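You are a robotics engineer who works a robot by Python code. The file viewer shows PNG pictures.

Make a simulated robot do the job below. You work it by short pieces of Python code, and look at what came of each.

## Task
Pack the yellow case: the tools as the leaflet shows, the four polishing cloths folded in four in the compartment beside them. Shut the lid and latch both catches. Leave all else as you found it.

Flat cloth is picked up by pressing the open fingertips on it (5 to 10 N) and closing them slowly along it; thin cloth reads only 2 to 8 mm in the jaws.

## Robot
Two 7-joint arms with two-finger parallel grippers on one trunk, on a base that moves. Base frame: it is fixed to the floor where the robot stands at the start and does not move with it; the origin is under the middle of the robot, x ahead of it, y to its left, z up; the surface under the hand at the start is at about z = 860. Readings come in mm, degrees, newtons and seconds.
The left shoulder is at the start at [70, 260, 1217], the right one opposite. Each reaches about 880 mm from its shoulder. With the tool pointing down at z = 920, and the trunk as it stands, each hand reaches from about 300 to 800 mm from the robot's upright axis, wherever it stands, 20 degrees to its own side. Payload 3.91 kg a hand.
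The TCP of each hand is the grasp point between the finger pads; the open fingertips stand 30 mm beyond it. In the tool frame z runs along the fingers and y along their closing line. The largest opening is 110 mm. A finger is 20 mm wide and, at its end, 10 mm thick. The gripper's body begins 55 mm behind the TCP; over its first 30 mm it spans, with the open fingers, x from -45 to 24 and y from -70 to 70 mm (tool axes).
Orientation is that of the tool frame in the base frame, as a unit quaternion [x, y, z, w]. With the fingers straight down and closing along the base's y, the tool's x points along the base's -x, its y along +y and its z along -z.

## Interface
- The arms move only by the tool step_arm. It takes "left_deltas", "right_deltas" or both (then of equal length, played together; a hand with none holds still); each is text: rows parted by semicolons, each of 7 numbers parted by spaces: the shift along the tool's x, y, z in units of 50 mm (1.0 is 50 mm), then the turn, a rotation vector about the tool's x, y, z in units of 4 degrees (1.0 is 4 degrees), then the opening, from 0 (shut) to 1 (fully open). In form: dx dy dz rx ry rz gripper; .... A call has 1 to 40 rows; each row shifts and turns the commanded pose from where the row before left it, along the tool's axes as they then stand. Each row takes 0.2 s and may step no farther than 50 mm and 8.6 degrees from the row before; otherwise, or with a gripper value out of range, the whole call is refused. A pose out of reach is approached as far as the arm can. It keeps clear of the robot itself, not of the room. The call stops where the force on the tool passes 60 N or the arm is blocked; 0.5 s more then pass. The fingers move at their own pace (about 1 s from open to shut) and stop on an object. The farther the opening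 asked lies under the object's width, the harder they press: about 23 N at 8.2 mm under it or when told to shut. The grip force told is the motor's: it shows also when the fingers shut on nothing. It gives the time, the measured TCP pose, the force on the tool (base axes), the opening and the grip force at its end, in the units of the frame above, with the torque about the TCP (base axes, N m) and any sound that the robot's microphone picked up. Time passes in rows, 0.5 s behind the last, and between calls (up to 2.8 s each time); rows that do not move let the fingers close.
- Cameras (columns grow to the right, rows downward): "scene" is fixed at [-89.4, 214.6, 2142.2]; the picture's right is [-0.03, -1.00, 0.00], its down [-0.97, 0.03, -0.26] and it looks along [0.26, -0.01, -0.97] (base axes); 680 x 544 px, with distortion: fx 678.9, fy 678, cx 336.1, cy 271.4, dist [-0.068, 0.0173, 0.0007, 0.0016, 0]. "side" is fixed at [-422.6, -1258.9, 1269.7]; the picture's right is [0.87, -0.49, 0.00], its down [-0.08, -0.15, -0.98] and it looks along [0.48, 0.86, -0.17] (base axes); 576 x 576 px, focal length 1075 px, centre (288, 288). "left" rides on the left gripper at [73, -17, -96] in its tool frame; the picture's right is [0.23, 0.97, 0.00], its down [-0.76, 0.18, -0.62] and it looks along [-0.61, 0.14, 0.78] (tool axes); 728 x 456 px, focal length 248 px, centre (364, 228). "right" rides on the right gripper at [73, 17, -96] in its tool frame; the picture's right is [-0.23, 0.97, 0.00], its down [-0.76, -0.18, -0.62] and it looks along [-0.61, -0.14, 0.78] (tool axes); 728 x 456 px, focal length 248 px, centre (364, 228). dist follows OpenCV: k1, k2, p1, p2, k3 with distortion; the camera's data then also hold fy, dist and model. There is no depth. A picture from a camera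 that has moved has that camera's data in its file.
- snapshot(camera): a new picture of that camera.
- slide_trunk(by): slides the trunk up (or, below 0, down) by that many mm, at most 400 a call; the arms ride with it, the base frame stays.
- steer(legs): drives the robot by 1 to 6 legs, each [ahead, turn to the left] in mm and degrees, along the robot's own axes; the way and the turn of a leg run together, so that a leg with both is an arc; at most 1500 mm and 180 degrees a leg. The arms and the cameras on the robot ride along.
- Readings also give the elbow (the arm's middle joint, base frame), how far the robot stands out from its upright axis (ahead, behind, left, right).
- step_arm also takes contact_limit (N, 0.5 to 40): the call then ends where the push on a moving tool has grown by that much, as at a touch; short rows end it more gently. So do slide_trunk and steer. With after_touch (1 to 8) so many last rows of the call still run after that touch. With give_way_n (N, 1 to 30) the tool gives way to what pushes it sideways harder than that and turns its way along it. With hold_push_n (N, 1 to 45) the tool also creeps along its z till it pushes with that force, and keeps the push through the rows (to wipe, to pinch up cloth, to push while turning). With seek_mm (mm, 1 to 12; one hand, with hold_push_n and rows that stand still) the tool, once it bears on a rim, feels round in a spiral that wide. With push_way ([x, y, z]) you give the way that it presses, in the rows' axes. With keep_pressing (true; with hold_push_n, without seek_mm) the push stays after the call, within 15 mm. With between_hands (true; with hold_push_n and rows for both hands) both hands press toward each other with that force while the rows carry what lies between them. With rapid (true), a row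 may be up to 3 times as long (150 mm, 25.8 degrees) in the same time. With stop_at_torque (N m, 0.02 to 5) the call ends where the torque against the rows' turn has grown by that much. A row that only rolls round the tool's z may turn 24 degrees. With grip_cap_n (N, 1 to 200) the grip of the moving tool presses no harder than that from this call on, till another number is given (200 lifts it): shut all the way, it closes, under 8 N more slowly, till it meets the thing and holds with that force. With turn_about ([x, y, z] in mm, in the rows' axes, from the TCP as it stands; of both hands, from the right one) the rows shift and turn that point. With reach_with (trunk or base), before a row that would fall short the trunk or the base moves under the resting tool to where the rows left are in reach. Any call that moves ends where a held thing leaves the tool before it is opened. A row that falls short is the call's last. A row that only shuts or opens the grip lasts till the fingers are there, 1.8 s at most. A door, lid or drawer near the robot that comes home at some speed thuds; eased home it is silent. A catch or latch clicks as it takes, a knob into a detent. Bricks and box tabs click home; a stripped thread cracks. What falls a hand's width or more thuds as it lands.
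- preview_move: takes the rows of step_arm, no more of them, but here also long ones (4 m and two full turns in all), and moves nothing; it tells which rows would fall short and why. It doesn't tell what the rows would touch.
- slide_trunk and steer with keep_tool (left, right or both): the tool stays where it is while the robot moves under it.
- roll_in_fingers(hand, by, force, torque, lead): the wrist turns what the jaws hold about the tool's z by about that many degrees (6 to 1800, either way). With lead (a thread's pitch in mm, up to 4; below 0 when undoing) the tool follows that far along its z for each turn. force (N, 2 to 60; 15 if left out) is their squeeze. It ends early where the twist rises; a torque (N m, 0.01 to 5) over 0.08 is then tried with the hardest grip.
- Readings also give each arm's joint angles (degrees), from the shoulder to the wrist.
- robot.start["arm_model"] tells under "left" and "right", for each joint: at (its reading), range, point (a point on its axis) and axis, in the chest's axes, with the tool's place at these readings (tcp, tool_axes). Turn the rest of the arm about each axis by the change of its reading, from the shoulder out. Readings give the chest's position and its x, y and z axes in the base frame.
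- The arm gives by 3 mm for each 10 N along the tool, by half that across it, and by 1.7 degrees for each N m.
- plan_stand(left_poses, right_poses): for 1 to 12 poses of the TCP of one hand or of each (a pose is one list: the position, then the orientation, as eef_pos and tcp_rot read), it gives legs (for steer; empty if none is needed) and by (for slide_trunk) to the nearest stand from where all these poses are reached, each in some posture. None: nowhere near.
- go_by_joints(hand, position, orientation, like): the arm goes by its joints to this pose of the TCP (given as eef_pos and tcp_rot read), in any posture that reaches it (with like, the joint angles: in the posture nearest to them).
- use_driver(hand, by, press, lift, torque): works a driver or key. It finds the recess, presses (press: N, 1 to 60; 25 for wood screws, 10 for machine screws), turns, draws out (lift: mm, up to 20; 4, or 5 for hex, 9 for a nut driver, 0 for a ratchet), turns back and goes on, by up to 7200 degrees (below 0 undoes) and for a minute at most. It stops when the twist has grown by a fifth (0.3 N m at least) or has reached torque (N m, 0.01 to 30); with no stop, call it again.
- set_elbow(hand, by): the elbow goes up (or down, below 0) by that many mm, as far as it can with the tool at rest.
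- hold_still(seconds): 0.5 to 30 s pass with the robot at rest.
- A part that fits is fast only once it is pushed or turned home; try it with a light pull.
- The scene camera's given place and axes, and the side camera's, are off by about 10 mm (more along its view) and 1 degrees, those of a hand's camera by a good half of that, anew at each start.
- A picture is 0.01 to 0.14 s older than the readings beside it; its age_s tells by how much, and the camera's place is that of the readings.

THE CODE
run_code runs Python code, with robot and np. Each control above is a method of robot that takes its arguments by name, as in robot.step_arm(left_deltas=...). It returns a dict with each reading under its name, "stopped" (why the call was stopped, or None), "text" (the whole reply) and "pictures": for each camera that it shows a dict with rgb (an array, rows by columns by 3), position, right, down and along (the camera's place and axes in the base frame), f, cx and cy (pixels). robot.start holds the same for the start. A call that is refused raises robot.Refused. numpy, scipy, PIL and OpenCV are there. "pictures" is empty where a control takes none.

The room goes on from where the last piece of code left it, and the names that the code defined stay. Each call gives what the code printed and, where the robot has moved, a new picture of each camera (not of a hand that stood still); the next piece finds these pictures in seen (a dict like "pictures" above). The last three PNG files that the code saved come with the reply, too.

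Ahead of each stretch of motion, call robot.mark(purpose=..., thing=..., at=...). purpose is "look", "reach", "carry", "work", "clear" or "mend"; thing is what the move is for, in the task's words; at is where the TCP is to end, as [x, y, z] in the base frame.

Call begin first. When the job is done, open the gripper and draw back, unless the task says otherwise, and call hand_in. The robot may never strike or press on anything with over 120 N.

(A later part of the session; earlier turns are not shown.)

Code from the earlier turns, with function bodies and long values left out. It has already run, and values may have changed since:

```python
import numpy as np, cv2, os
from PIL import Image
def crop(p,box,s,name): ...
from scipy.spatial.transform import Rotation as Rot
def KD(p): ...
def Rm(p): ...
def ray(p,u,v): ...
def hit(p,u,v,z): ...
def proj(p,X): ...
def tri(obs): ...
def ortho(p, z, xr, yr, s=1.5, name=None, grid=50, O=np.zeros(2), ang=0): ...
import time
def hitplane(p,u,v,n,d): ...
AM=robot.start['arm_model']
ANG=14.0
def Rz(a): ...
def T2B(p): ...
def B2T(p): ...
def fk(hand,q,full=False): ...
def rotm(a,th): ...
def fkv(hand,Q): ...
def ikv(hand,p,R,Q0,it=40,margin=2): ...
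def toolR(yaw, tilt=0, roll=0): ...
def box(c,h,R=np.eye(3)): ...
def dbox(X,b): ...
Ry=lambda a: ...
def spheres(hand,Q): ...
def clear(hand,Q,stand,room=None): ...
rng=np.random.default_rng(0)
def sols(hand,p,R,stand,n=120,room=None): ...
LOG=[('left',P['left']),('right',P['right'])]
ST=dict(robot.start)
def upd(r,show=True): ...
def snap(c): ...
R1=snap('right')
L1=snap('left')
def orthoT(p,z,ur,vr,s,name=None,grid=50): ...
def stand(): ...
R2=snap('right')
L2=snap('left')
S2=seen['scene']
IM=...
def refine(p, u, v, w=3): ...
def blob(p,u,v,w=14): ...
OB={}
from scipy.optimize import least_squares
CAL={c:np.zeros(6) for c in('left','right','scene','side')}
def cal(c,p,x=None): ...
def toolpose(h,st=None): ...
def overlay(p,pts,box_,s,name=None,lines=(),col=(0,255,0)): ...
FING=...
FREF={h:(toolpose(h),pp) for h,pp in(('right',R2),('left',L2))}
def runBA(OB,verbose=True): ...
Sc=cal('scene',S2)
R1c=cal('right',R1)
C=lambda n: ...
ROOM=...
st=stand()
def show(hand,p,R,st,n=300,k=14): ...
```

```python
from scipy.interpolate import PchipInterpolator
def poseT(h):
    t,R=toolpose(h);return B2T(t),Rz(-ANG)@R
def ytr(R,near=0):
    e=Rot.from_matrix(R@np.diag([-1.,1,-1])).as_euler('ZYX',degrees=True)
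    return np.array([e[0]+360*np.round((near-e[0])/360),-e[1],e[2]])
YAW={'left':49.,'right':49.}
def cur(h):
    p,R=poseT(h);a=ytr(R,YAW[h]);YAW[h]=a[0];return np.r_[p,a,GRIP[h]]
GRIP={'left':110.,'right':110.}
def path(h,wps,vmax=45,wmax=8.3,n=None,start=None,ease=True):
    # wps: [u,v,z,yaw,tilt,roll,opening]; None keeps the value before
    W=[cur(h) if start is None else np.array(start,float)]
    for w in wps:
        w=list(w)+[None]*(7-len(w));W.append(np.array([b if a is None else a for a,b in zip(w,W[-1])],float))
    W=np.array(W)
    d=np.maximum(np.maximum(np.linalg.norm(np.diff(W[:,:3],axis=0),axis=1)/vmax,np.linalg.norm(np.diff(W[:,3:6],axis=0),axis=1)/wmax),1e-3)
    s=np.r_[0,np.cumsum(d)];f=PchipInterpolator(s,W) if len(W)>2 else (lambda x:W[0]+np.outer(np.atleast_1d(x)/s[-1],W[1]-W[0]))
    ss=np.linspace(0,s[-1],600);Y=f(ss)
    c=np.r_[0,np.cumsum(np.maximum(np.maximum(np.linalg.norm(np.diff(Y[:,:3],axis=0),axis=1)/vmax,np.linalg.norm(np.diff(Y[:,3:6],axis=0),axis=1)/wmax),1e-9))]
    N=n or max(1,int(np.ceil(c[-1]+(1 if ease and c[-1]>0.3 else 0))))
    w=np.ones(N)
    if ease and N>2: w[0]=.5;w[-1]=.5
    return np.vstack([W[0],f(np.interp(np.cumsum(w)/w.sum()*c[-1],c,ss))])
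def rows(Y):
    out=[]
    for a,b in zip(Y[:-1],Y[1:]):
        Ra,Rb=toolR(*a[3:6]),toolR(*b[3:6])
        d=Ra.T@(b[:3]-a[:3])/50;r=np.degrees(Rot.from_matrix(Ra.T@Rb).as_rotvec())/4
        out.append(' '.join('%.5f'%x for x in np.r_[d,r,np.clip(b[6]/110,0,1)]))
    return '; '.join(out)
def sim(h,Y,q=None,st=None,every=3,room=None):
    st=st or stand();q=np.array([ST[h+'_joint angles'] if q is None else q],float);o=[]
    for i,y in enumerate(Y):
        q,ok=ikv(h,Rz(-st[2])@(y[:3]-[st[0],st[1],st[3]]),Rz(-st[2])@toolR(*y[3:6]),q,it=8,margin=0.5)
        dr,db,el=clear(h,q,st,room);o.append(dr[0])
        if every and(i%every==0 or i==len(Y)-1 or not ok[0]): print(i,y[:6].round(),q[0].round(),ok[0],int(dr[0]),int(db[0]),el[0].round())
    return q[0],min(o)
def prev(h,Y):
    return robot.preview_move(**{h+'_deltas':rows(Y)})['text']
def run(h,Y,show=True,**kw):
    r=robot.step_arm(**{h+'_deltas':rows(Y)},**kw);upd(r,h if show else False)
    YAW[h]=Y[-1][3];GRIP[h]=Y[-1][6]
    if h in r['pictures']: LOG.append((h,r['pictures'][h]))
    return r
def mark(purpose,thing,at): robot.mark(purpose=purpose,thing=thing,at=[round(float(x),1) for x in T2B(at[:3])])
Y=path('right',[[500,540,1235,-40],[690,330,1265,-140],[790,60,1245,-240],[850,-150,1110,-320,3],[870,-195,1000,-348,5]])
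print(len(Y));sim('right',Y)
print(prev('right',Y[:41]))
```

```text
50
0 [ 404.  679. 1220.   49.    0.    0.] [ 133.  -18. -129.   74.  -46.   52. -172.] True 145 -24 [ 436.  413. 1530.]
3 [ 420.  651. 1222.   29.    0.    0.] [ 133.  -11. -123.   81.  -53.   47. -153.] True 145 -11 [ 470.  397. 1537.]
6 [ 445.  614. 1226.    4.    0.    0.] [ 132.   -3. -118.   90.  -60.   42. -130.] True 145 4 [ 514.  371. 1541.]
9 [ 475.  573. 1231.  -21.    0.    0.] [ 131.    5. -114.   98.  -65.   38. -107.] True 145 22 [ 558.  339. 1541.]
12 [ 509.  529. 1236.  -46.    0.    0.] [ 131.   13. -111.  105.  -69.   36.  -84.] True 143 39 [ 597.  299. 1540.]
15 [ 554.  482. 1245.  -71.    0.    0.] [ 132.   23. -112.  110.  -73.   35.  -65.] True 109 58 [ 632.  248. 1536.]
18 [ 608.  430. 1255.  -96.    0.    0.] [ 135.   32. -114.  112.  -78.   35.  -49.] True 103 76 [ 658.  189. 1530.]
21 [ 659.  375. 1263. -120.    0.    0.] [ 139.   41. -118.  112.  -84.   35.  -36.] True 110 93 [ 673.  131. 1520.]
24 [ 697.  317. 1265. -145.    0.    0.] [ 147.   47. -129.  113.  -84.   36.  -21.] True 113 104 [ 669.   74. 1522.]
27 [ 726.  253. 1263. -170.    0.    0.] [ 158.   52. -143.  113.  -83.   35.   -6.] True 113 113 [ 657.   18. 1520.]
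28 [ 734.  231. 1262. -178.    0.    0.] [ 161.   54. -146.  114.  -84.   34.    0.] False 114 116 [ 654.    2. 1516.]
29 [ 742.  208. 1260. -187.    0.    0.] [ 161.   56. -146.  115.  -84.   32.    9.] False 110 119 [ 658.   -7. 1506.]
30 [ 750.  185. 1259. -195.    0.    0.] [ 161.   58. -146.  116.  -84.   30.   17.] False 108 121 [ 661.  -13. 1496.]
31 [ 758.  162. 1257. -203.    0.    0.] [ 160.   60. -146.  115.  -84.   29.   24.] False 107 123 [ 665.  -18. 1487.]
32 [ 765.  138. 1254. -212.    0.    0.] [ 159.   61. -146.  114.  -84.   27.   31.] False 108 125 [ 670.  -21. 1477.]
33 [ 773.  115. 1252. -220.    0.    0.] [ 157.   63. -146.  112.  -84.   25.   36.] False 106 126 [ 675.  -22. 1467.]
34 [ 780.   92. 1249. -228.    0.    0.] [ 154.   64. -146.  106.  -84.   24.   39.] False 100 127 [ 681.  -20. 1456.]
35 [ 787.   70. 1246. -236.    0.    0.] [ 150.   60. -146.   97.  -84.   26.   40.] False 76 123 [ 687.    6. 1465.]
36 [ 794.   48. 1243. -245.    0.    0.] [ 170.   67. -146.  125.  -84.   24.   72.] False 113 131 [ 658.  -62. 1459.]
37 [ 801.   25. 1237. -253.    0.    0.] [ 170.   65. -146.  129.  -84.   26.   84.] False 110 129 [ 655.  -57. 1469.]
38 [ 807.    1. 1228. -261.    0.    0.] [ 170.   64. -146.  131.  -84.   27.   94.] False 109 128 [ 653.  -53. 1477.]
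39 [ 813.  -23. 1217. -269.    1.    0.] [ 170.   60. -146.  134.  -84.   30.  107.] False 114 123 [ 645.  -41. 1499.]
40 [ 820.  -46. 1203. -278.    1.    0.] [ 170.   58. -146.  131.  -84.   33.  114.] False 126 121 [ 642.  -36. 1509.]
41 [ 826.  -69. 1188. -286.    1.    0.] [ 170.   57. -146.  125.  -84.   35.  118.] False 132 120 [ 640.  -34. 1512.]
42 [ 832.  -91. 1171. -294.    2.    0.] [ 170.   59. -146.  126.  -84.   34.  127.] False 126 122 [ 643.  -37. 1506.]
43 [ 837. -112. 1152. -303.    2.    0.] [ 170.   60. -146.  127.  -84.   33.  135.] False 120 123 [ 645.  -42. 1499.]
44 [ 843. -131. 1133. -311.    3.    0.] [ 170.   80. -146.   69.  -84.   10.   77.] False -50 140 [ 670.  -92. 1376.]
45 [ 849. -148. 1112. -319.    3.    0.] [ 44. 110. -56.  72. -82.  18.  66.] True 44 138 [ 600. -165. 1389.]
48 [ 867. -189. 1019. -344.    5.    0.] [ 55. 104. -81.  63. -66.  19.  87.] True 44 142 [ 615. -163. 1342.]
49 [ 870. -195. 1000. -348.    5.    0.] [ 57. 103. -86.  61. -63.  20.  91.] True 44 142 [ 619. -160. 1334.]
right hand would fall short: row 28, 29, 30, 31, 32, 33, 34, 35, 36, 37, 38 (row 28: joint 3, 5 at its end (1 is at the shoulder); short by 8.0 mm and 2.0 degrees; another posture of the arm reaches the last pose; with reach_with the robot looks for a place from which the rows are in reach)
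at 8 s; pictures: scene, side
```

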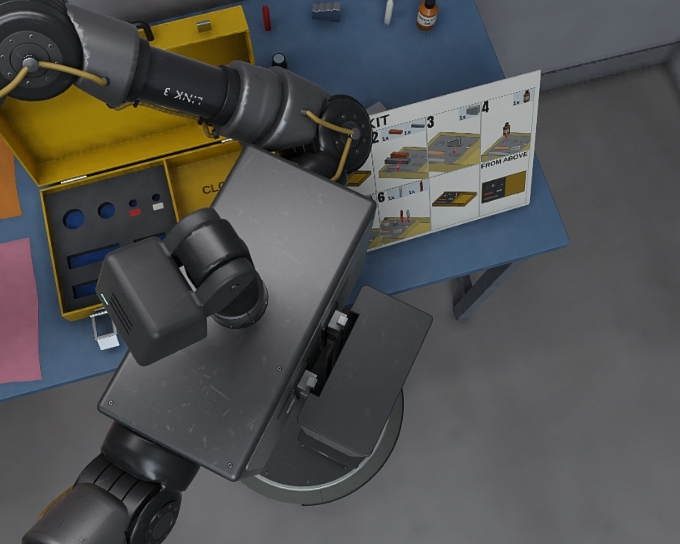

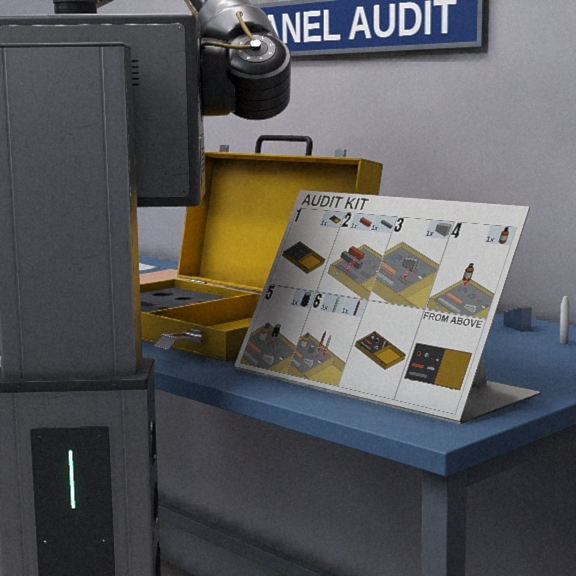

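```python
D0=np.diag([-1.,1,-1])
def toolR(yaw,lu=0,lv=0):
    # fingers lean toward (lu,lv) degrees in the table frame
    yaw,lu,lv=np.broadcast_arrays(np.asarray(yaw,float),np.asarray(lu,float),np.asarray(lv,float))
    z=np.zeros_like(yaw)
    return (Rot.from_rotvec(np.radians(np.stack([lv,-lu,z],-1)))*Rot.from_rotvec(np.radians(np.stack([z,z,yaw],-1)))).as_matrix()@D0
def ytr(R,near=0):
    d=R[:,2];a=np.degrees(np.arccos(np.clip(-d[2],-1,1)));n=np.hypot(d[0],d[1]);l=d[:2]/n*a if n>1e-9 else np.zeros(2)
    M=Rot.from_rotvec(np.radians([l[1],-l[0],0])).as_matrix().T@R@D0;y=np.degrees(np.arctan2(M[1,0],M[0,0]))
    return np.array([y+360*np.round((near-y)/360),l[0],l[1]])
assert np.allclose(ytr(toolR(30,10,-20)),[30,10,-20]) and toolR(0,10,0)[0,2]>0 and toolR(0,0,10)[1,2]>0
def hsph(h,Q,held):
    t,Rt,_,_=fkv(h,Q);return np.stack([t+Rt@np.array(o[:3],float) for o in held],1),np.array([o[3] for o in held])
def bsim(h,Ys,q0,st,held,room=None):
    n,N,_=Ys.shape;Q=np.tile(np.array(q0,float),(n,1));rg=np.array(AM[h]['range']);room=room or ROOM
    mg=np.zeros((n,N));dr=np.zeros((n,N));db=np.zeros((n,N));QQ=[]
    for i in range(N):
        y=Ys[:,i];Q,ok=ikv(h,(y[:,:3]-[st[0],st[1],st[3]])@Rz(st[2]),Rz(-st[2])@toolR(y[:,3],y[:,4],y[:,5]),Q,it=3,margin=0)
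        mg[:,i]=np.minimum(Q-rg[:,0],rg[:,1]-Q).min(1)-20*(~ok);a,b,_=clear(h,Q,st,room)
        S,r=hsph(h,Q,held);W=S@Rz(st[2]).T+[st[0],st[1],st[3]]
        dr[:,i]=np.minimum(a,np.min([(dbox(W,bb)-r).min(1) for bb in room.values()],0));db[:,i]=b;QQ.append(Q)
    return mg,dr,db,np.stack(QQ,1)
def spl(W,N):
    d=np.maximum(np.linalg.norm(np.diff(W[:,:3],axis=0),axis=1)/45,1e-3);s=np.r_[0,np.cumsum(d)]
    return PchipInterpolator(s,W)(np.linspace(0,s[-1],N))
def swing(h,y0,y1,vias,held,q0=None,st=None,it=9,n=70,N=24,want=30,leanw=0.05,room=None):
    # vias: [u,v,z,lu,lv]; yaw and opening go evenly
    st=st or stand();q0=ST[h+'_joint angles'] if q0 is None else q0;mu=np.array(vias,float);sd=np.tile([35,35,25,8,8.],(len(mu),1))
    def W(v):
        Pp=np.vstack([y0[:3],v[:,:3],y1[:3]]);s=np.r_[0,np.cumsum(np.linalg.norm(np.diff(Pp,axis=0),axis=1))];s/=s[-1]
        w=np.array(y0)+np.outer(s,np.array(y1)-y0);w[1:-1,:3]=v[:,:3];w[1:-1,4:6]=v[:,3:];return w
    best=(1e9,mu)
    for k in range(it):
        V=mu+sd*rng.standard_normal((n,)+mu.shape);V[0]=best[1];Ys=np.array([spl(W(v),N) for v in V])
        mg,dr,db,QQ=bsim(h,Ys,q0,st,held,room)
        c=np.linalg.norm(np.diff(Ys[:,:,:3],axis=1),axis=2).sum(1)/45+leanw*np.linalg.norm(Ys[:,:,4:6],axis=2).max(1)+0.02*np.abs(np.diff(QQ[:,:,:6],axis=1)).max(2).sum(1)
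        c+=0.3*np.maximum(0,10-mg[:,1:]).sum(1)+0.15*np.maximum(0,want-dr).sum(1)+0.03*np.maximum(0,10-db[:,1:]).sum(1)
        o=np.argsort(c)
        if c[o[0]]<best[0]: best=(c[o[0]],V[o[0]].copy(),mg[o[0],1:].min(),dr[o[0]].min(),db[o[0],1:].min())
        mu=V[o[:10]].mean(0);sd=0.5*sd+0.5*V[o[:10]].std(0)
    print('cost %.1f margin %.0f room %.0f body %.0f'%(best[0],*best[2:]));print(W(best[1]).round())
    return W(best[1])[1:].tolist()
OPEN=[(0,62,15,18),(0,-62,15,18)]
t0=time.time()
y1=[865,-197,1000,-348,6,0,110]
WP=swing('right',cur('right'),y1,[[560,480,1240,0,10],[760,230,1250,10,20],[830,-30,1170,10,10]],OPEN,N=30)
print(time.time()-t0)
Y=path('right',WP);sim('right',Y);print(prev('right',Y[:41]))
```

```text
cost 40.6 margin 0 room 31 body 5
[[ 404.  679. 1220.   49.    0.    0.  110.]
 [ 529.  492. 1285.  -35.  -30.   25.  110.]
 [ 829.  198. 1192. -189.   17.   49.  110.]
 [ 824.   73. 1114. -242.   33.    2.  110.]
 [ 865. -197. 1000. -348.    6.    0.  110.]]
1.1195659637451172
0 [ 404.  679. 1220.   49.    0.    0.] [ 133.  -18. -129.   74.  -46.   52. -172.] True 145 -24 [ 436.  413. 1530.]
3 [ 427.  639. 1241.   32.  -10.    6.] [ 131.   -0. -118.   89.  -48.   43. -154.] True 145 11 [ 533.  361. 1540.]
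6 [ 457.  591. 1263.   11.  -20.   13.] [ 128.   18. -109.  101.  -47.   37. -133.] True 145 49 [ 623.  288. 1521.]
9 [ 492.  541. 1279.  -11.  -27.   20.] [ 125.   33. -104.  110.  -46.   35. -113.] True 145 78 [ 680.  210. 1489.]
12 [ 530.  491. 1285.  -35.  -30.   26.] [ 125.   46. -102.  117.  -47.   35.  -93.] True 125 101 [ 708.  135. 1459.]
15 [ 578.  443. 1281.  -59.  -27.   31.] [ 126.   57. -102.  120.  -50.   34.  -78.] True 97 118 [ 715.   66. 1433.]
18 [ 633.  399. 1272.  -83.  -22.   35.] [ 128.   67. -104.  120.  -56.   33.  -66.] True 82 129 [ 711.    8. 1406.]
21 [ 690.  357. 1259. -106.  -14.   39.] [ 130.   75. -105.  118.  -62.   29.  -56.] True 81 136 [ 701.  -38. 1377.]
24 [ 744.  316. 1244. -128.   -6.   43.] [ 131.   83. -106.  116.  -66.   24.  -47.] True 95 141 [ 686.  -76. 1346.]
27 [ 790.  274. 1226. -151.    3.   46.] [ 131.   90. -106.  113.  -67.   18.  -37.] True 76 143 [ 667. -109. 1313.]
30 [ 822.  230. 1206. -174.   12.   48.] [ 131.   98. -106.  112.  -66.   12.  -25.] True 55 143 [ 641. -139. 1278.]
33 [ 829.  181. 1183. -197.   20.   46.] [ 132.  106. -104.  115.  -68.    6.  -11.] True 67 141 [ 610. -164. 1245.]
36 [ 827.  144. 1160. -213.   26.   29.] [ 128.  104. -100.  121.  -81.   -6.    8.] True 82 142 [ 616. -161. 1257.]
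39 [ 825.  108. 1135. -228.   31.   10.] [ 83. 100. -68. 126. -84. -18.  31.] True 76 143 [ 626. -155. 1318.]
42 [ 824.   54. 1104. -250.   33.    1.] [ 66. 106. -65. 126. -75. -24.  49.] True 93 141 [ 603. -173. 1344.]
45 [ 829.   -7. 1075. -274.   30.    1.] [ 68. 113. -77. 119. -62. -21.  58.] True 98 137 [ 565. -199. 1354.]
48 [ 839.  -68. 1049. -298.   25.    0.] [ 70. 116. -84. 108. -57. -12.  70.] True 81 135 [ 549. -208. 1352.]
51 [ 850. -128. 1025. -322.   17.    0.] [ 71. 114. -89.  92. -58.  -1.  81.] True 66 137 [ 559. -204. 1343.]
54 [ 863. -187. 1003. -344.    8.    0.] [ 69. 106. -91.  68. -65.  11.  89.] True 53 141 [ 598. -179. 1328.]
55 [ 865. -197. 1000. -348.    6.    0.] [ 69. 104. -92.  63. -66.  14.  90.] True 51 142 [ 608. -171. 1324.]
every row is in reach
at 8 s; pictures: scene, side
```

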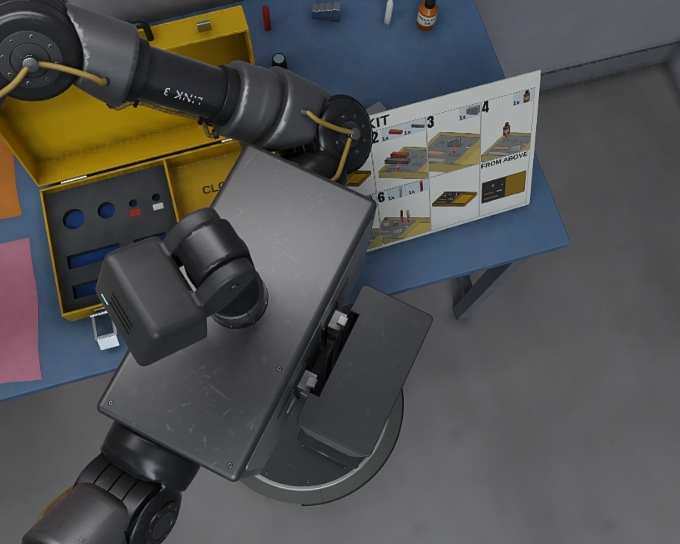

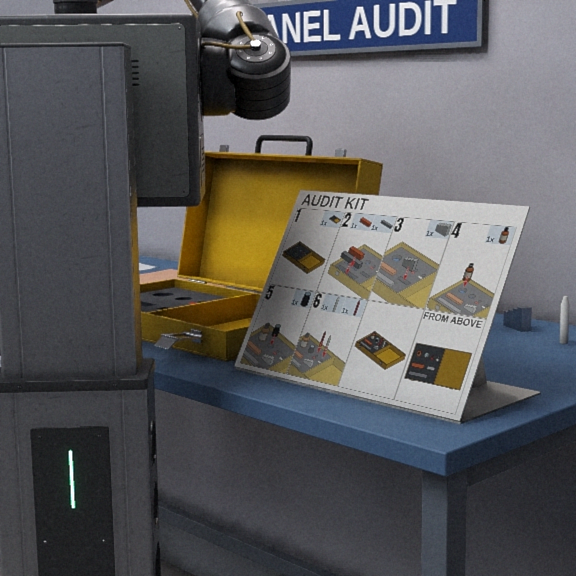

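```python
HELD=[(0,25,15,18),(0,-25,15,18),(0,0,55,25)]
for z in(1340,1400,1428):
    st=stand();st[3]=z;print('---- trunk',z)
    for k,(p,y) in {'bar':([585,5,896],-70),'gauge':([845,-5,905],-110),'bottle':([783,-214,930],-90),'red':([850,125,935],-90),'loupe':([740,120,920],-90),'sl_bar':([360,540,915],-90),'h_b':([515,585,935],-90)}.items():
        Q,dr,db,el=sols('right',p,toolR(y),st,100)
        m=(Q[:,2]<0)&(Q[:,4]<0) if len(Q) else []
        if len(Q) and m.any():
            Q,dr,db,el=Q[m],dr[m],db[m],el[m]
            rg=np.array(AM['right']['range']);mg=np.minimum(Q-rg[:,0],rg[:,1]-Q).min(1)
            i=np.argmax(np.minimum(dr,40)*.3+mg);print('  ',k,len(Q),Q[i].round(),int(dr[i]),int(db[i]),el[i].round())
        else: print('  ',k,'none')
    y0=np.array([430,500,1000,-90,0,0,50.])
    q0,ok=ikv('right',Rz(-st[2])@(y0[:3]-[st[0],st[1],st[3]]),Rz(-st[2])@toolR(-90),np.array([[95,0,-125,110,-55,0,-30.]]));print(q0.round(),ok)
    WP=swing('right',y0,[845,-5,1020,-90,0,0,50],[[540,450,1200,0,10],[700,250,1270,10,20],[800,60,1200,10,10]],HELD,q0=q0[0],st=st,it=14,n=120)
```

```text
---- trunk 1340
   bar 11 [  61.   99. -125.  129.  -31.  -31. -139.] 66 143 [ 626. -155. 1340.]
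   gauge 30 [  75.   87. -114.   79.  -51.    6. -116.] 43 142 [ 678.  -92. 1314.]
   bottle 12 [  -1.  102.  -84.   77.   -5.   25. -132.] 99 143 [ 651. -124. 1387.]
   red 25 [  90.   75. -122.   85.  -58.    3. -121.] 31 137 [ 715.  -24. 1324.]
   loupe 29 [  75.   83. -109.  109.  -58.  -12. -108.] 22 141 [ 690.  -72. 1311.]
   sl_bar 14 [  85.   -8. -120.   98.  -62.   -8.  -25.] 51 10 [ 543.  450. 1296.]
   h_b 18 [  89.    4. -120.   83.  -60.    2.  -51.] 12 33 [ 611.  404. 1317.]
[[ 101.    3. -122.  116.  -57.   -3.  -22.]] [ True]
cost 37.7 margin 0 room 14 body 36
[[ 430.  500. 1000.  -90.    0.    0.   50.]
 [ 542.  399. 1237.  -90.   -8.   -4.   50.]
 [ 705.  269. 1297.  -90.  -15.   42.   50.]
 [ 770.   83. 1191.  -90.   31.   30.   50.]
 [ 845.   -5. 1020.  -90.    0.    0.   50.]]
---- trunk 1400
   bar 29 [ -38.   87.  -35.  120.  -20.  -31. -142.] 66 143 [ 648. -129. 1356.]
   gauge 29 [  53.   80. -102.   71.  -42.    8. -115.] 43 140 [ 688.  -67. 1338.]
   bottle 21 [ -20.   93.  -67.   69.   -3.   24. -131.] 99 143 [ 657. -122. 1389.]
   red 18 [  72.   72. -111.   77.  -52.    2. -123.] 31 134 [ 717.   -6. 1344.]
   loupe 23 [  60.   78. -102.  102.  -49.  -14. -112.] 22 138 [ 697.  -52. 1340.]
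   sl_bar 20 [  75.   -7. -119.   89.  -63.  -14.  -34.] 51 9 [ 539.  436. 1290.]
   h_b 34 [  80.    4. -117.   74.  -61.   -3.  -59.] 12 30 [ 602.  401. 1317.]
[[  94.    1. -127.  110.  -54.   -8.  -26.]] [ True]
cost 35.7 margin 0 room 14 body 34
[[ 430.  500. 1000.  -90.    0.    0.   50.]
 [ 553.  427. 1260.  -90.   -3.    6.   50.]
 [ 705.  311. 1302.  -90.   -7.   28.   50.]
 [ 788.   84. 1149.  -90.   26.   29.   50.]
 [ 845.   -5. 1020.  -90.    0.    0.   50.]]
---- trunk 1428
   bar 18 [   3.   84.  -79.  115.  -16.  -30. -143.] 66 142 [ 653. -118. 1361.]
   gauge 36 [  46.   77.  -97.   66.  -39.    9. -116.] 43 137 [ 690.  -56. 1344.]
   bottle 25 [  19.   88. -104.   64.   -5.   25. -132.] 99 143 [ 653. -123. 1388.]
   red 15 [  46.   69.  -76.   70.  -60.   -5. -133.] 32 131 [ 703.  -12. 1321.]
   loupe 23 [  40.   76.  -82.   97.  -50.  -15. -116.] 22 137 [ 689.  -53. 1336.]
   sl_bar 15 [  68.   -5. -113.   83.  -67.  -19.  -42.] 51 8 [ 537.  419. 1276.]
   h_b 28 [  76.    3. -118.   70.  -59.   -3.  -61.] 12 27 [ 593.  402. 1325.]
[[  90.    1. -128.  106.  -53.  -10.  -29.]] [ True]
cost 35.9 margin 0 room 14 body 47
[[ 430.  500. 1000.  -90.    0.    0.   50.]
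 [ 546.  413. 1219.  -90.  -32.   16.   50.]
 [ 699.  286. 1305.  -90.   -5.   28.   50.]
 [ 785.   69. 1193.  -90.   20.   27.   50.]
 [ 845.   -5. 1020.  -90.    0.    0.   50.]]
at 8 s; pictures: none, as the robot has not moved
```

```python
ROOM['wall']=box([1075,400,1200],[100,2000,1200])
for z,qs in((1420,[70,0,-105,105,-70,-20,-35.]),(1420,[80,0,-118,105,-60,-15,-30.]),(1380,[80,0,-108,110,-70,-15,-30.])):
    st=stand();st[3]=z;print('---- trunk',z)
    y0=np.array([430,500,1000,-90,0,0,50.])
    q0,ok=ikv('right',Rz(-st[2])@(y0[:3]-[st[0],st[1],st[3]]),Rz(-st[2])@toolR(-90),np.array([qs]));print(q0.round(),ok)
    WP=swing('right',y0,[835,-5,1020,-90,0,0,50],[[540,450,1200,0,10],[700,280,1270,0,25],[800,60,1200,15,20]],HELD,q0=q0[0],st=st,it=16,n=150,want=25)
    Y=path('right',WP,start=y0);sim('right',Y,q=q0[0],st=st,every=2)
```

```text
---- trunk 1420
[[  77.    8. -106.  105.  -76.  -17.  -34.]] [ True]
cost 25.6 margin 10 room 14 body 54
[[ 430.  500. 1000.  -90.    0.    0.   50.]
 [ 535.  405. 1172.  -90.  -21.   13.   50.]
 [ 680.  299. 1295.  -90.   -9.   32.   50.]
 [ 785.  164. 1187.  -90.   -1.   28.   50.]
 [ 835.   -5. 1020.  -90.    0.    0.   50.]]
0 [ 430.  500. 1000.  -90.    0.    0.] [  77.    8. -106.  105.  -76.  -17.  -34.] True 83 38 [ 621.  381. 1327.]
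2 [ 457.  474. 1056.  -90.  -10.    3.] [  81.   22. -100.  116.  -72.  -10.  -39.] True 80 63 [ 681.  315. 1356.]
4 [ 499.  436. 1125.  -90.  -19.    8.] [ 85.  39. -93. 126. -68.   0. -45.] True 41 91 [ 729.  215. 1391.]
6 [ 548.  395. 1187.  -90.  -20.   15.] [ 91.  55. -88. 131. -67.   9. -52.] True 31 114 [ 742.  115. 1424.]
8 [ 603.  357. 1247.  -90.  -16.   24.] [ 97.  69. -84. 134. -68.  14. -60.] True 69 131 [ 729.   21. 1444.]
10 [ 665.  312. 1292.  -90.  -10.   32.] [102.  81. -81. 131. -71.  18. -73.] True 126 140 [ 699.  -57. 1444.]
12 [ 724.  252. 1272.  -90.   -5.   32.] [101.  90. -82. 123. -74.  18. -91.] True 144 143 [ 670. -105. 1430.]
14 [ 767.  195. 1218.  -90.   -2.   30.] [  96.   96.  -88.  115.  -70.   15. -107.] True 101 144 [ 646. -135. 1420.]
16 [ 797.  134. 1160.  -90.   -1.   26.] [  91.   99.  -94.  106.  -65.   14. -121.] True 88 143 [ 632. -150. 1417.]
18 [ 821.   71. 1100.  -90.   -0.   17.] [  86.   97. -100.   96.  -63.   10. -131.] True 71 143 [ 638. -143. 1416.]
20 [ 834.   10. 1036.  -90.   -0.    4.] [  79.   93. -107.   87.  -60.    4. -136.] True 58 143 [ 657. -121. 1409.]
21 [ 835.   -5. 1020.  -90.    0.   -0.] [  78.   91. -109.   85.  -59.    3. -136.] True 56 143 [ 663. -113. 1405.]
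---- trunk 1420
[[  85.    5. -119.  106.  -63.  -12.  -31.]] [ True]
cost 25.5 margin 10 room 14 body 48
[[ 430.  500. 1000.  -90.    0.    0.   50.]
 [ 540.  406. 1154.  -90.  -14.    6.   50.]
 [ 682.  324. 1300.  -90.   -6.   26.   50.]
 [ 815.  154. 1142.  -90.   -2.   27.   50.]
 [ 835.   -5. 1020.  -90.    0.    0.   50.]]
0 [ 430.  500. 1000.  -90.    0.    0.] [  85.    5. -119.  106.  -63.  -12.  -31.] True 109 34 [ 612.  401. 1375.]
2 [ 461.  470. 1049.  -90.   -7.    1.] [  90.   17. -116.  116.  -61.   -7.  -35.] True 78 56 [ 668.  344. 1409.]
4 [ 506.  431. 1112.  -90.  -13.    4.] [  97.   33. -113.  125.  -59.    0.  -41.] True 38 82 [ 716.  254. 1451.]
6 [ 556.  396. 1174.  -90.  -14.    8.] [ 106.   46. -111.  130.  -61.    8.  -48.] True 29 102 [ 734.  162. 1488.]
8 [ 606.  370. 1240.  -90.  -11.   16.] [ 116.   59. -109.  132.  -64.   13.  -55.] True 71 120 [ 729.   69. 1507.]
10 [ 664.  338. 1295.  -90.   -7.   25.] [ 125.   71. -107.  129.  -69.   17.  -67.] True 128 133 [ 711.  -12. 1497.]
12 [ 726.  285. 1279.  -90.   -5.   26.] [ 126.   81. -109.  121.  -74.   17.  -85.] True 134 140 [ 694.  -62. 1464.]
14 [ 773.  234. 1226.  -90.   -4.   27.] [ 122.   88. -113.  112.  -72.   15. -102.] True 111 143 [ 677.  -94. 1433.]
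16 [ 806.  180. 1166.  -90.   -3.   27.] [ 117.   93. -118.  103.  -67.   14. -117.] True 75 143 [ 660. -118. 1411.]
18 [ 823.  116. 1111.  -90.   -2.   24.] [ 113.   97. -122.   96.  -63.   14. -130.] True 66 143 [ 644. -136. 1398.]
20 [ 833.   48. 1058.  -90.   -1.   12.] [ 108.   95. -127.   89.  -63.    8. -136.] True 58 143 [ 650. -129. 1400.]
22 [ 835.   -5. 1020.  -90.    0.   -0.] [ 103.   91. -133.   85.  -60.    2. -137.] True 57 143 [ 662. -115. 1402.]
---- trunk 1380
[[  85.    8. -109.  110.  -74.  -11.  -29.]] [ True]
cost 25.9 margin 10 room 14 body 53
[[ 430.  500. 1000.  -90.    0.    0.   50.]
 [ 568.  380. 1210.  -90.  -21.   10.   50.]
 [ 679.  301. 1290.  -90.   -5.   37.   50.]
 [ 809.  141. 1145.  -90.    7.   30.   50.]
 [ 835.   -5. 1020.  -90.    0.    0.   50.]]
0 [ 430.  500. 1000.  -90.    0.    0.] [  85.    8. -109.  110.  -74.  -11.  -29.] True 91 38 [ 624.  391. 1336.]
2 [ 456.  474. 1055.  -90.  -10.    1.] [  89.   20. -103.  118.  -70.   -2.  -34.] True 80 61 [ 679.  328. 1367.]
4 [ 498.  437. 1124.  -90.  -18.    3.] [ 95.  36. -97. 125. -68.  10. -40.] True 43 86 [ 723.  236. 1403.]
6 [ 546.  397. 1186.  -90.  -21.    8.] [102.  50. -94. 128. -69.  20. -47.] True 32 108 [ 738.  141. 1431.]
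8 [ 600.  357. 1241.  -90.  -19.   17.] [109.  64. -91. 130. -72.  25. -56.] True 64 126 [ 730.   44. 1442.]
10 [ 645.  327. 1278.  -90.  -10.   31.] [113.  77. -87. 133. -71.  21. -65.] True 105 138 [ 705.  -39. 1426.]
12 [ 707.  275. 1281.  -90.   -2.   37.] [114.  88. -86. 129. -74.  18. -82.] True 137 143 [ 673. -100. 1399.]
14 [ 759.  222. 1232.  -90.    4.   35.] [110.  96. -91. 122. -72.  12. -99.] True 101 144 [ 647. -134. 1377.]
16 [ 797.  170. 1173.  -90.    7.   32.] [ 105.  101.  -97.  114.  -67.    8. -115.] True 67 143 [ 624. -157. 1365.]
18 [ 819.  107. 1115.  -90.    7.   26.] [ 101.  103. -103.  105.  -64.    7. -127.] True 82 142 [ 612. -167. 1362.]
20 [ 832.   41. 1058.  -90.    4.   12.] [  96.   99. -107.   95.  -67.    4. -135.] True 65 143 [ 630. -151. 1368.]
22 [ 835.   -5. 1020.  -90.   -0.   -0.] [  91.   94. -112.   87.  -69.    1. -137.] True 56 143 [ 652. -127. 1369.]
at 8 s; pictures: none, as the robot has not moved
```

```python
st=stand();st[3]=1370
show('right',[896,-193,897],toolR(12,7,1),st,k=8)
y0=cur('right');y0[2]+=1370-stand()[3]
y1=[862,-198,1000,-348,7,1,110]
WP=swing('right',y0,y1,[[540,480,1290,-5,15],[730,260,1270,0,35],[820,40,1150,8,20]],OPEN,st=st,N=30,it=18,n=150,want=25,leanw=0.1)
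Y=path('right',WP,start=y0);q,_=sim('right',Y,st=st)
sim('right',path('right',[[896,-193,897]],start=Y[-1]),q=q,st=st,every=1)
```

```text
[  14.   68. -142.    4.   52.   39. -169.] 31 132 [ 634.  -95. 1212.]
    [  15.   69. -145.    5.   52.   38. -168.] 31 132 [ 636.  -95. 1215.]
    [ 26.  52.  84.  25.  47. -67. -95.] 31 123 [ 666.  -16. 1185.]
    [  6.  47.  82.  38. -27. -80. -20.] 31 117 [ 609.  -54. 1138.]
    [  7.  66.  50.   4. -51. -46.  11.] 31 135 [ 655.  -86. 1239.]
    [ 15.  74. -55.  24. -49.  28.  83.] 31 136 [ 666.  -77. 1252.]
    [ 14.  79. -69.  36. -34.  32. 101.] 31 139 [ 663.  -94. 1276.]
    [  54.   80. -145.   43.    7.   35.  140.] 31 140 [ 678.  -81. 1298.]
cost 30.3 margin 10 room 25 body 2
[[ 404.  679. 1288.   49.    0.    0.  110.]
 [ 522.  568. 1283.  -10.  -22.   10.  110.]
 [ 747.  324. 1228. -132.   -4.   24.  110.]
 [ 840.  104. 1078. -234.    2.   22.  110.]
 [ 862. -198. 1000. -348.    7.    1.  110.]]
0 [ 404.  679. 1288.   49.    0.    0.] [ 133.  -18. -129.   74.  -46.   52. -172.] True 206 -24 [ 436.  413. 1598.]
3 [ 440.  646. 1287.   32.  -10.    3.] [ 129.   -2. -121.   84.  -48.   45. -156.] True 206 8 [ 528.  376. 1594.]
6 [ 485.  604. 1285.    9.  -19.    7.] [ 124.   13. -115.   93.  -49.   41. -139.] True 180 42 [ 615.  321. 1570.]
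9 [ 531.  559. 1282.  -15.  -22.   10.] [ 122.   26. -112.  100.  -52.   38. -120.] True 150 66 [ 666.  260. 1548.]
12 [ 580.  512. 1276.  -39.  -20.   14.] [ 122.   36. -112.  106.  -55.   34. -102.] True 116 85 [ 696.  199. 1533.]
15 [ 629.  465. 1267.  -62.  -16.   18.] [ 124.   46. -113.  111.  -59.   29.  -86.] True 100 102 [ 713.  137. 1516.]
18 [ 675.  417. 1256.  -86.  -11.   21.] [ 125.   56. -114.  113.  -62.   24.  -71.] True 94 116 [ 719.   78. 1495.]
21 [ 716.  368. 1242. -110.   -7.   23.] [ 126.   65. -116.  114.  -65.   20.  -56.] True 91 127 [ 717.   24. 1469.]
24 [ 750.  319. 1226. -134.   -4.   24.] [ 127.   73. -117.  114.  -69.   17.  -42.] True 83 135 [ 708.  -22. 1443.]
27 [ 779.  268. 1197. -159.   -2.   24.] [ 127.   80. -118.  111.  -72.   15.  -28.] True 85 140 [ 696.  -58. 1414.]
30 [ 805.  217. 1156. -183.   -1.   23.] [ 125.   87. -120.  107.  -72.   12.  -15.] True 64 142 [ 681.  -89. 1385.]
33 [ 826.  165. 1114. -208.    1.   23.] [ 122.   92. -122.  101.  -70.   10.   -2.] True 61 143 [ 664. -113. 1363.]
36 [ 839.  109. 1081. -232.    2.   22.] [ 121.   97. -124.   95.  -70.    9.   11.] True 71 143 [ 645. -135. 1344.]
39 [ 847.   50. 1058. -256.    3.   20.] [ 121.  102. -124.   89.  -72.    8.   25.] True 53 142 [ 626. -153. 1329.]
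42 [ 853.  -11. 1038. -281.    4.   16.] [ 121.  105. -124.   81.  -73.    6.   39.] True 43 141 [ 612. -163. 1319.]
45 [ 858.  -75. 1021. -304.    5.   12.] [ 121.  106. -124.   73.  -74.    3.   52.] True 43 140 [ 604. -169. 1313.]
48 [ 861. -141. 1007. -328.    6.    6.] [ 121.  107. -125.   63.  -74.   -0.   65.] True 52 140 [ 601. -171. 1309.]
51 [ 862. -198. 1000. -348.    7.    1.] [ 122.  107. -127.   53.  -73.   -3.   76.] True 65 140 [ 602. -170. 1308.]
0 [ 862. -198. 1000. -348.    7.    1.] [ 122.  107. -127.   53.  -73.   -3.   76.] True 65 140 [ 602. -170. 1308.]
1 [ 868. -197.  983. -348.    7.    1.] [ 127.  105. -136.   50.  -69.    1.   76.] True 60 141 [ 611. -161. 1304.]
2 [ 879. -196.  948. -348.    7.    1.] [ 160.  109. -146.   31.  -74.  -16.   56.] True 48 138 [ 629. -128. 1258.]
3 [ 890. -194.  914. -348.    7.    1.] [ 170.  113. -146.   24.  -69.  -24.   46.] False 45 135 [ 633. -112. 1235.]
4 [ 896. -193.  897. -348.    7.    1.] [ 170.  115. -146.   25.  -66.  -24.   45.] False 47 134 [ 629. -110. 1224.]
at 8 s; pictures: none, as the robot has not moved
```

```python
def q2y(h,q,st,near=0):
    t,R=fk(h,q);return np.r_[Rz(st[2])@t+[st[0],st[1],st[3]],ytr(Rz(st[2])@R,near)]
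def jpath(h,q0,q1,st,held,n=11):
    Q=np.array(q0)+np.outer(np.linspace(0,1,n),np.array(q1)-q0);dr,db,el=clear(h,Q,st);S,r=hsph(h,Q,held);W=S@Rz(st[2]).T+[st[0],st[1],st[3]]
    d2=np.min([(dbox(W,bb)-r).min(1) for bb in ROOM.values()],0);ny=q2y(h,Q[0],st,YAW[h])[3]
    for q,a,b,c,e in zip(Q,dr,db,d2,el):
        y=q2y(h,q,st,ny);ny=y[3];print(y.round(),q.round(),int(a),int(c),int(b),e.round())
    return y
st=stand();st[3]=1345
qa=np.array([95,80,-85,122,-64,20,15.])
ya=jpath('right',ST['right_joint angles'],qa,st,OPEN)
y0=np.r_[ya,110]
Y=path('right',[[810,100,1150,-275,10,28],[850,-110,1050,-330,10,10],[866,-198,985,-348,7,1]],start=y0);q,_=sim('right',Y,q=qa,st=st,every=2)
sim('right',path('right',[[896,-193,897]],start=Y[-1]),q=q,st=st,every=1)
```

```text
[ 404.  678. 1262.   49.    0.   -0.] [ 133.  -18. -128.   74.  -47.   52. -172.] 183 192 -24 [ 436.  414. 1572.]
[ 434.  659. 1258.   27.   -7.    1.] [ 129.   -8. -124.   79.  -49.   49. -153.] 183 180 -2 [ 500.  395. 1566.]
[ 465.  638. 1252.    5.  -14.    2.] [ 125.    2. -120.   84.  -50.   46. -135.] 181 173 19 [ 560.  369. 1552.]
[ 495.  613. 1246.  -18.  -19.    5.] [ 122.   12. -115.   89.  -52.   43. -116.] 146 136 40 [ 614.  335. 1530.]
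[ 527.  585. 1238.  -41.  -24.    9.] [ 118.   22. -111.   93.  -54.   39.  -97.] 109 81 59 [ 660.  293. 1504.]
[ 558.  553. 1229.  -64.  -27.   13.] [ 114.   31. -107.   98.  -56.   36.  -78.] 70 36 77 [ 697.  245. 1474.]
[ 588.  517. 1219.  -88.  -28.   17.] [ 110.   41. -102.  103.  -57.   33.  -60.] 30 0 94 [ 722.  191. 1444.]
[ 617.  476. 1208. -112.  -28.   22.] [106.  51. -98. 108. -59.  30. -41.] 14 -15 108 [ 736.  133. 1415.]
[ 643.  430. 1196. -136.  -26.   26.] [103.  60. -94. 112. -61.  26. -22.] 1 -26 122 [ 737.   72. 1389.]
[ 665.  379. 1184. -161.  -22.   30.] [ 99.  70. -89. 117. -62.  23.  -4.] -4 -36 132 [ 726.   11. 1369.]
[ 682.  324. 1173. -186.  -16.   32.] [ 95.  80. -85. 122. -64.  20.  15.] 27 -42 139 [ 704.  -48. 1356.]
0 [ 682.  324. 1173. -186.  -16.   32.] [ 95.  80. -85. 122. -64.  20.  15.] True 27 139 [ 704.  -48. 1356.]
2 [ 703.  304. 1173. -197.  -11.   32.] [ 96.  83. -85. 122. -66.  17.  22.] True 32 141 [ 695.  -66. 1356.]
4 [ 728.  272. 1171. -212.   -5.   32.] [ 97.  87. -84. 122. -69.  14.  32.] True 35 143 [ 679.  -91. 1353.]
6 [ 752.  235. 1168. -228.    1.   31.] [ 97.  92. -84. 122. -70.  11.  40.] True 37 143 [ 660. -118. 1350.]
8 [ 774.  193. 1163. -243.    6.   30.] [ 97.  98. -84. 120. -70.   9.  48.] True 43 143 [ 637. -144. 1346.]
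10 [ 794.  147. 1157. -260.    9.   29.] [ 96. 103. -85. 116. -71.   9.  55.] True 62 142 [ 613. -167. 1342.]
12 [ 811.   97. 1150. -276.   10.   28.] [ 96. 107. -85. 110. -72.  10.  62.] True 93 141 [ 593. -183. 1339.]
14 [ 824.   43. 1133. -292.   10.   25.] [ 95. 109. -86. 103. -74.  11.  68.] True 81 140 [ 580. -193. 1339.]
16 [ 834.  -16. 1104. -308.   10.   19.] [ 93. 111. -89.  95. -74.   9.  73.] True 74 139 [ 572. -198. 1340.]
18 [ 844.  -78. 1069. -323.   10.   13.] [ 91. 111. -95.  86. -72.   7.  78.] True 71 139 [ 571. -199. 1340.]
20 [ 857. -146. 1026. -338.    9.    6.] [  91.  108. -104.   73.  -67.    7.   83.] True 66 140 [ 583. -191. 1336.]
22 [ 866. -198.  985. -348.    7.    1.] [  91.  103. -117.   59.  -60.   13.   88.] True 61 142 [ 612. -168. 1329.]
0 [ 866. -198.  985. -348.    7.    1.] [  91.  103. -117.   59.  -60.   13.   88.] True 61 142 [ 612. -168. 1329.]
1 [ 871. -197.  970. -348.    7.    1.] [  93.  101. -123.   57.  -56.   15.   90.] True 56 143 [ 621. -160. 1326.]
2 [ 881. -196.  941. -348.    7.    1.] [  94.   95. -139.   54.  -43.   23.   98.] True 46 143 [ 641. -139. 1320.]
3 [ 891. -194.  912. -348.    7.    1.] [  79.   88. -146.   51.  -20.   31.  116.] True 36 143 [ 665. -110. 1314.]
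4 [ 896. -193.  897. -348.    7.    1.] [  69.   84. -146.   48.   -9.   34.  126.] True 31 142 [ 674.  -95. 1301.]
at 8 s; pictures: none, as the robot has not moved
```

```python
def swing(h,y0,y1,vias,held,q0=None,st=None,it=16,n=150,N=26,want=28,leanw=0.08,room=None,tail=None,quiet=False):
    st=st or stand();q0=ST[h+'_joint angles'] if q0 is None else q0;mu=np.array(vias,float);sd=np.tile([35,35,25,8,8.],(len(mu),1))
    y0=np.array(y0,float);y1=np.array(y1,float)
    T=np.zeros((0,7)) if tail is None else y1+np.outer(np.linspace(0,1,6)[1:],np.array(tail,float)-y1)
    def W(v):
        Pp=np.vstack([y0[:3],v[:,:3],y1[:3]]);s=np.r_[0,np.cumsum(np.linalg.norm(np.diff(Pp,axis=0),axis=1))];s/=s[-1]
        w=y0+np.outer(s,y1-y0);w[1:-1,:3]=v[:,:3];w[1:-1,4:6]=v[:,3:];return w
    best=(1e9,mu)
    for k in range(it):
        V=mu+sd*rng.standard_normal((n,)+mu.shape);V[0]=best[1];Ys=np.array([np.vstack([spl(W(v),N),T]) for v in V])
        mg,dr,db,QQ=bsim(h,Ys,q0,st,held,room);dr=dr[:,:N]
        c=np.linalg.norm(np.diff(Ys[:,:,:3],axis=1),axis=2).sum(1)/45+leanw*np.linalg.norm(Ys[:,:,4:6],axis=2).max(1)+0.03*np.abs(np.diff(QQ[:,:,:6],axis=1)).max(2).sum(1)+0.01*np.abs(np.diff(Ys[:,:,4:6],axis=1)).sum((1,2))
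        c+=0.25*np.maximum(0,10-mg[:,2:]).sum(1)+0.3*np.maximum(0,want-dr).sum(1)+0.03*np.maximum(0,10-db[:,2:]).sum(1)
        o=np.argsort(c)
        if c[o[0]]<best[0]: best=(c[o[0]],V[o[0]].copy(),mg[o[0],2:].min(),dr[o[0]].min(),db[o[0],2:].min(),QQ[o[0],-1])
        mu=V[o[:15]].mean(0);sd=0.5*sd+0.5*V[o[:15]].std(0)
    print('cost %.1f margin %.0f room %.0f body %.0f'%(best[0],*best[2:5]),best[5].round())
    if not quiet: print(W(best[1]).round())
    return W(best[1])[1:].tolist()
RES={}
for z in(1302,1325,1345):
    st=stand();st[3]=z;y0=cur('right');y0[2]+=z-stand()[3]
    RES[z]=swing('right',y0,[868,-198,985,-348,7,1,110],[[540,500,1270,-20,15],[740,300,1250,0,35],[830,60,1100,10,22]],OPEN,st=st,N=32,it=22,tail=[896,-193,897,-348,7,1,110])
```

```text
cost 45.0 margin 7 room 27 body 26 [  64.   91. -119.   51.  -35.   29.  105.]
[[ 404.  679. 1220.   49.    0.    0.  110.]
 [ 594.  572. 1309.  -34.  -53.   19.  110.]
 [ 766.  214. 1174. -182.    1.   60.  110.]
 [ 804.  119. 1097. -227.   28.    8.  110.]
 [ 868. -198.  985. -348.    7.    1.  110.]]
cost 46.1 margin 0 room 30 body 18 [  46.   88. -108.   49.  -27.   31.  111.]
[[ 404.  679. 1243.   49.    0.    0.  110.]
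 [ 583.  554. 1288.  -32.  -32.   13.  110.]
 [ 780.  227. 1179. -175.    0.   47.  110.]
 [ 810.  118. 1123. -221.   17.    6.  110.]
 [ 868. -198.  985. -348.    7.    1.  110.]]
cost 45.7 margin 0 room 29 body 11 [  69.   84. -147.   48.   -9.   34.  126.]
[[ 404.  679. 1263.   49.    0.    0.  110.]
 [ 605.  505. 1269.  -45.   -6.   16.  110.]
 [ 748.  353. 1241. -119.   -5.   18.  110.]
 [ 845.  166. 1063. -216.   -4.   19.  110.]
 [ 868. -198.  985. -348.    7.    1.  110.]]
at 8 s; pictures: none, as the robot has not moved
```

```python
st=stand();st[3]=1345;y0=cur('right');y0[2]+=1345-stand()[3]
HALF=[(0,40,15,18),(0,-40,15,18)]
BARH=[(0,22,15,18),(0,-22,15,18),(-60,0,35,18),(0,0,35,18),(60,0,35,18)]
yh=[590,0,985,-70.6,0,0,55]
WP1=swing('right',y0,yh,[[540,500,1270,-10,15],[720,300,1250,0,25],[720,60,1130,0,12]],HALF,st=st,N=28,it=20,tail=[583,2,896,-70.6,0,0,55])
Y=path('right',WP1,start=y0);q,_=sim('right',Y,st=st,every=2)
q,_=sim('right',path('right',[[583,2,896]],start=Y[-1]),q=q,st=st,every=1)
y0=np.array([585,2,960,-70.6,0,0,0.])
q,_=sim('right',[y0],q=q,st=st)
WP2=swing('right',y0,[365,535,975,-270,0,0,0],[[700,40,1150,0,12],[690,300,1290,0,25],[500,450,1200,-10,10]],BARH,q0=q,st=st,N=28,it=20,tail=[358,535,915,-270,0,0,0])
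Y=path('right',WP2,start=y0);q,_=sim('right',Y,q=q,st=st,every=2)
```

```text
cost 52.5 margin 0 room 32 body 18 [  45.   97. -114.  129.  -26.  -31. -139.]
[[ 404.  679. 1263.   49.    0.    0.  110.]
 [ 555.  433. 1293.   14.  -19.   20.   94.]
 [ 729.  274. 1260.  -15.   -3.   37.   81.]
 [ 762.  107. 1158.  -38.    7.   11.   70.]
 [ 590.    0.  985.  -71.    0.    0.   55.]]
0 [ 404.  679. 1263.   49.    0.    0.] [ 133.  -18. -129.   74.  -46.   52. -172.] True 183 -24 [ 436.  413. 1573.]
2 [ 432.  620. 1276.   42.   -8.    5.] [ 133.    0. -120.   93.  -46.   42. -161.] True 183 12 [ 531.  353. 1592.]
4 [ 475.  544. 1287.   31.  -15.   11.] [ 133.   20. -116.  111.  -45.   34. -151.] True 172 53 [ 622.  258. 1585.]
6 [ 526.  471. 1292.   20.  -18.   17.] [ 136.   38. -117.  122.  -45.   32. -146.] True 141 88 [ 673.  154. 1560.]
8 [ 584.  405. 1291.    9.  -18.   23.] [ 141.   55. -121.  127.  -49.   31. -147.] True 114 115 [ 693.   52. 1521.]
10 [ 655.  352. 1282.   -0.  -12.   31.] [ 146.   69. -126.  126.  -57.   27. -154.] True 99 131 [ 691.  -26. 1469.]
12 [ 719.  294. 1266.  -11.   -4.   36.] [ 153.   82. -129.  123.  -68.   22. -161.] True 117 141 [ 678.  -85. 1402.]
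14 [ 746.  216. 1235.  -23.    2.   31.] [ 105.   92.  -76.  122.  -84.   18. -162.] True 102 143 [ 659. -119. 1356.]
16 [ 759.  147. 1192.  -32.    6.   18.] [  57.   99.  -40.  123.  -83.   13. -160.] True 104 143 [ 634. -144. 1387.]
18 [ 757.   84. 1133.  -44.    7.    8.] [  53.  105.  -53.  124.  -76.    5. -154.] True 64 141 [ 612. -161. 1406.]
20 [ 710.   38. 1074.  -55.    6.    3.] [  51.  110.  -68.  130.  -65.   -4. -144.] True 41 139 [ 591. -175. 1420.]
22 [ 644.   11. 1022.  -64.    3.    1.] [  49.  112.  -84.  136.  -54.  -15. -135.] True 58 138 [ 586. -180. 1420.]
24 [590.   0. 985. -71.  -0.   0.] [  47.  110.  -97.  139.  -45.  -24. -132.] True 55 139 [ 592. -177. 1409.]
0 [590.   0. 985. -71.  -0.   0.] [  47.  110.  -97.  139.  -45.  -24. -132.] True 55 139 [ 592. -177. 1409.]
1 [588.   1. 963. -71.  -0.   0.] [  47.  107. -102.  137.  -40.  -26. -134.] True 65 141 [ 603. -171. 1395.]
2 [585.   2. 918. -71.  -0.   0.] [  47.  100. -111.  131.  -31.  -30. -138.] True 62 143 [ 626. -155. 1364.]
3 [583.   2. 896. -71.  -0.   0.] [  46.   97. -114.  129.  -26.  -31. -139.] True 65 143 [ 637. -145. 1348.]
0 [585.   2. 960. -71.   0.   0.] [  50.  106. -104.  137.  -41.  -27. -133.] True 64 141 [ 603. -172. 1389.]
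cost 47.7 margin 0 room 16 body 14 [  80.   -5. -113.   98.  -70.  -13.  152.]
[[ 585.    2.  960.  -71.    0.    0.    0.]
 [ 738.   34. 1105. -109.   -1.   15.    0.]
 [ 707.  237. 1303. -160.    1.   52.    0.]
 [ 465.  380. 1246. -211.  -29.   -7.    0.]
 [ 365.  535.  975. -270.    0.    0.    0.]]
0 [585.   2. 960. -71.   0.   0.] [  50.  106. -104.  137.  -41.  -27. -133.] True 64 141 [ 603. -172. 1389.]
2 [640.   5. 998. -81.  -0.   3.] [  52.  111.  -93.  132.  -49.  -12. -125.] True 66 138 [ 583. -184. 1410.]
4 [ 709.   17. 1052.  -95.   -1.    9.] [  55.  113.  -79.  122.  -57.    4. -115.] True 74 137 [ 576. -187. 1417.]
6 [ 738.   36. 1109. -110.   -1.   16.] [  58.  114.  -70.  118.  -62.   15. -101.] True 119 136 [ 568. -192. 1421.]
8 [ 735.   72. 1168. -123.   -0.   26.] [ 63. 116. -64. 120. -63.  24. -84.] True 115 134 [ 552. -202. 1421.]
10 [ 729.  124. 1227. -135.    0.   37.] [ 70. 115. -58. 123. -60.  30. -62.] True 131 135 [ 551. -205. 1408.]
12 [ 719.  185. 1279. -147.    1.   47.] [ 76. 111. -55. 127. -55.  30. -38.] True 136 138 [ 568. -198. 1390.]
14 [ 702.  246. 1303. -163.    1.   52.] [ 78. 104. -51. 131. -53.  23. -11.] True 127 141 [ 605. -172. 1378.]
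16 [ 663.  280. 1298. -174.   -4.   42.] [ 78.  88. -37. 135. -75.  25.  14.] True 129 143 [ 673. -100. 1363.]
18 [ 619.  302. 1291. -182.  -11.   29.] [109.  76. -67. 136. -82.  32.  34.] True 140 137 [ 707.  -34. 1396.]
20 [ 574.  321. 1282. -189.  -17.   16.] [113.  65. -73. 136. -83.  39.  51.] True 128 127 [ 724.   34. 1427.]
22 [ 525.  341. 1270. -197.  -24.    3.] [110.  53. -76. 133. -81.  45.  69.] True 115 112 [ 731.  108. 1438.]
24 [ 472.  373. 1251. -209.  -29.   -7.] [105.  42. -77. 130. -77.  46.  89.] True 123 95 [ 726.  188. 1430.]
26 [ 432.  416. 1208. -225.  -27.   -7.] [100.  32. -80. 129. -74.  36. 111.] True 146 79 [ 710.  258. 1410.]
28 [ 404.  456. 1140. -240.  -20.   -6.] [ 95.  21. -86. 124. -76.  21. 127.] True 126 61 [ 679.  326. 1378.]
30 [ 383.  493. 1065. -254.  -12.   -4.] [ 90.  10. -94. 117. -78.   6. 141.] True 92 42 [ 635.  383. 1341.]
32 [ 368.  527.  993. -267.   -2.   -1.] [  84.   -0. -101.  107.  -79.   -7.  153.] True 78 23 [ 583.  425. 1300.]
33 [ 365.  535.  975. -270.   -0.    0.] [  83.   -3. -103.  104.  -79.  -10.  156.] True 80 18 [ 569.  433. 1290.]
at 8 s; pictures: none, as the robot has not moved
```

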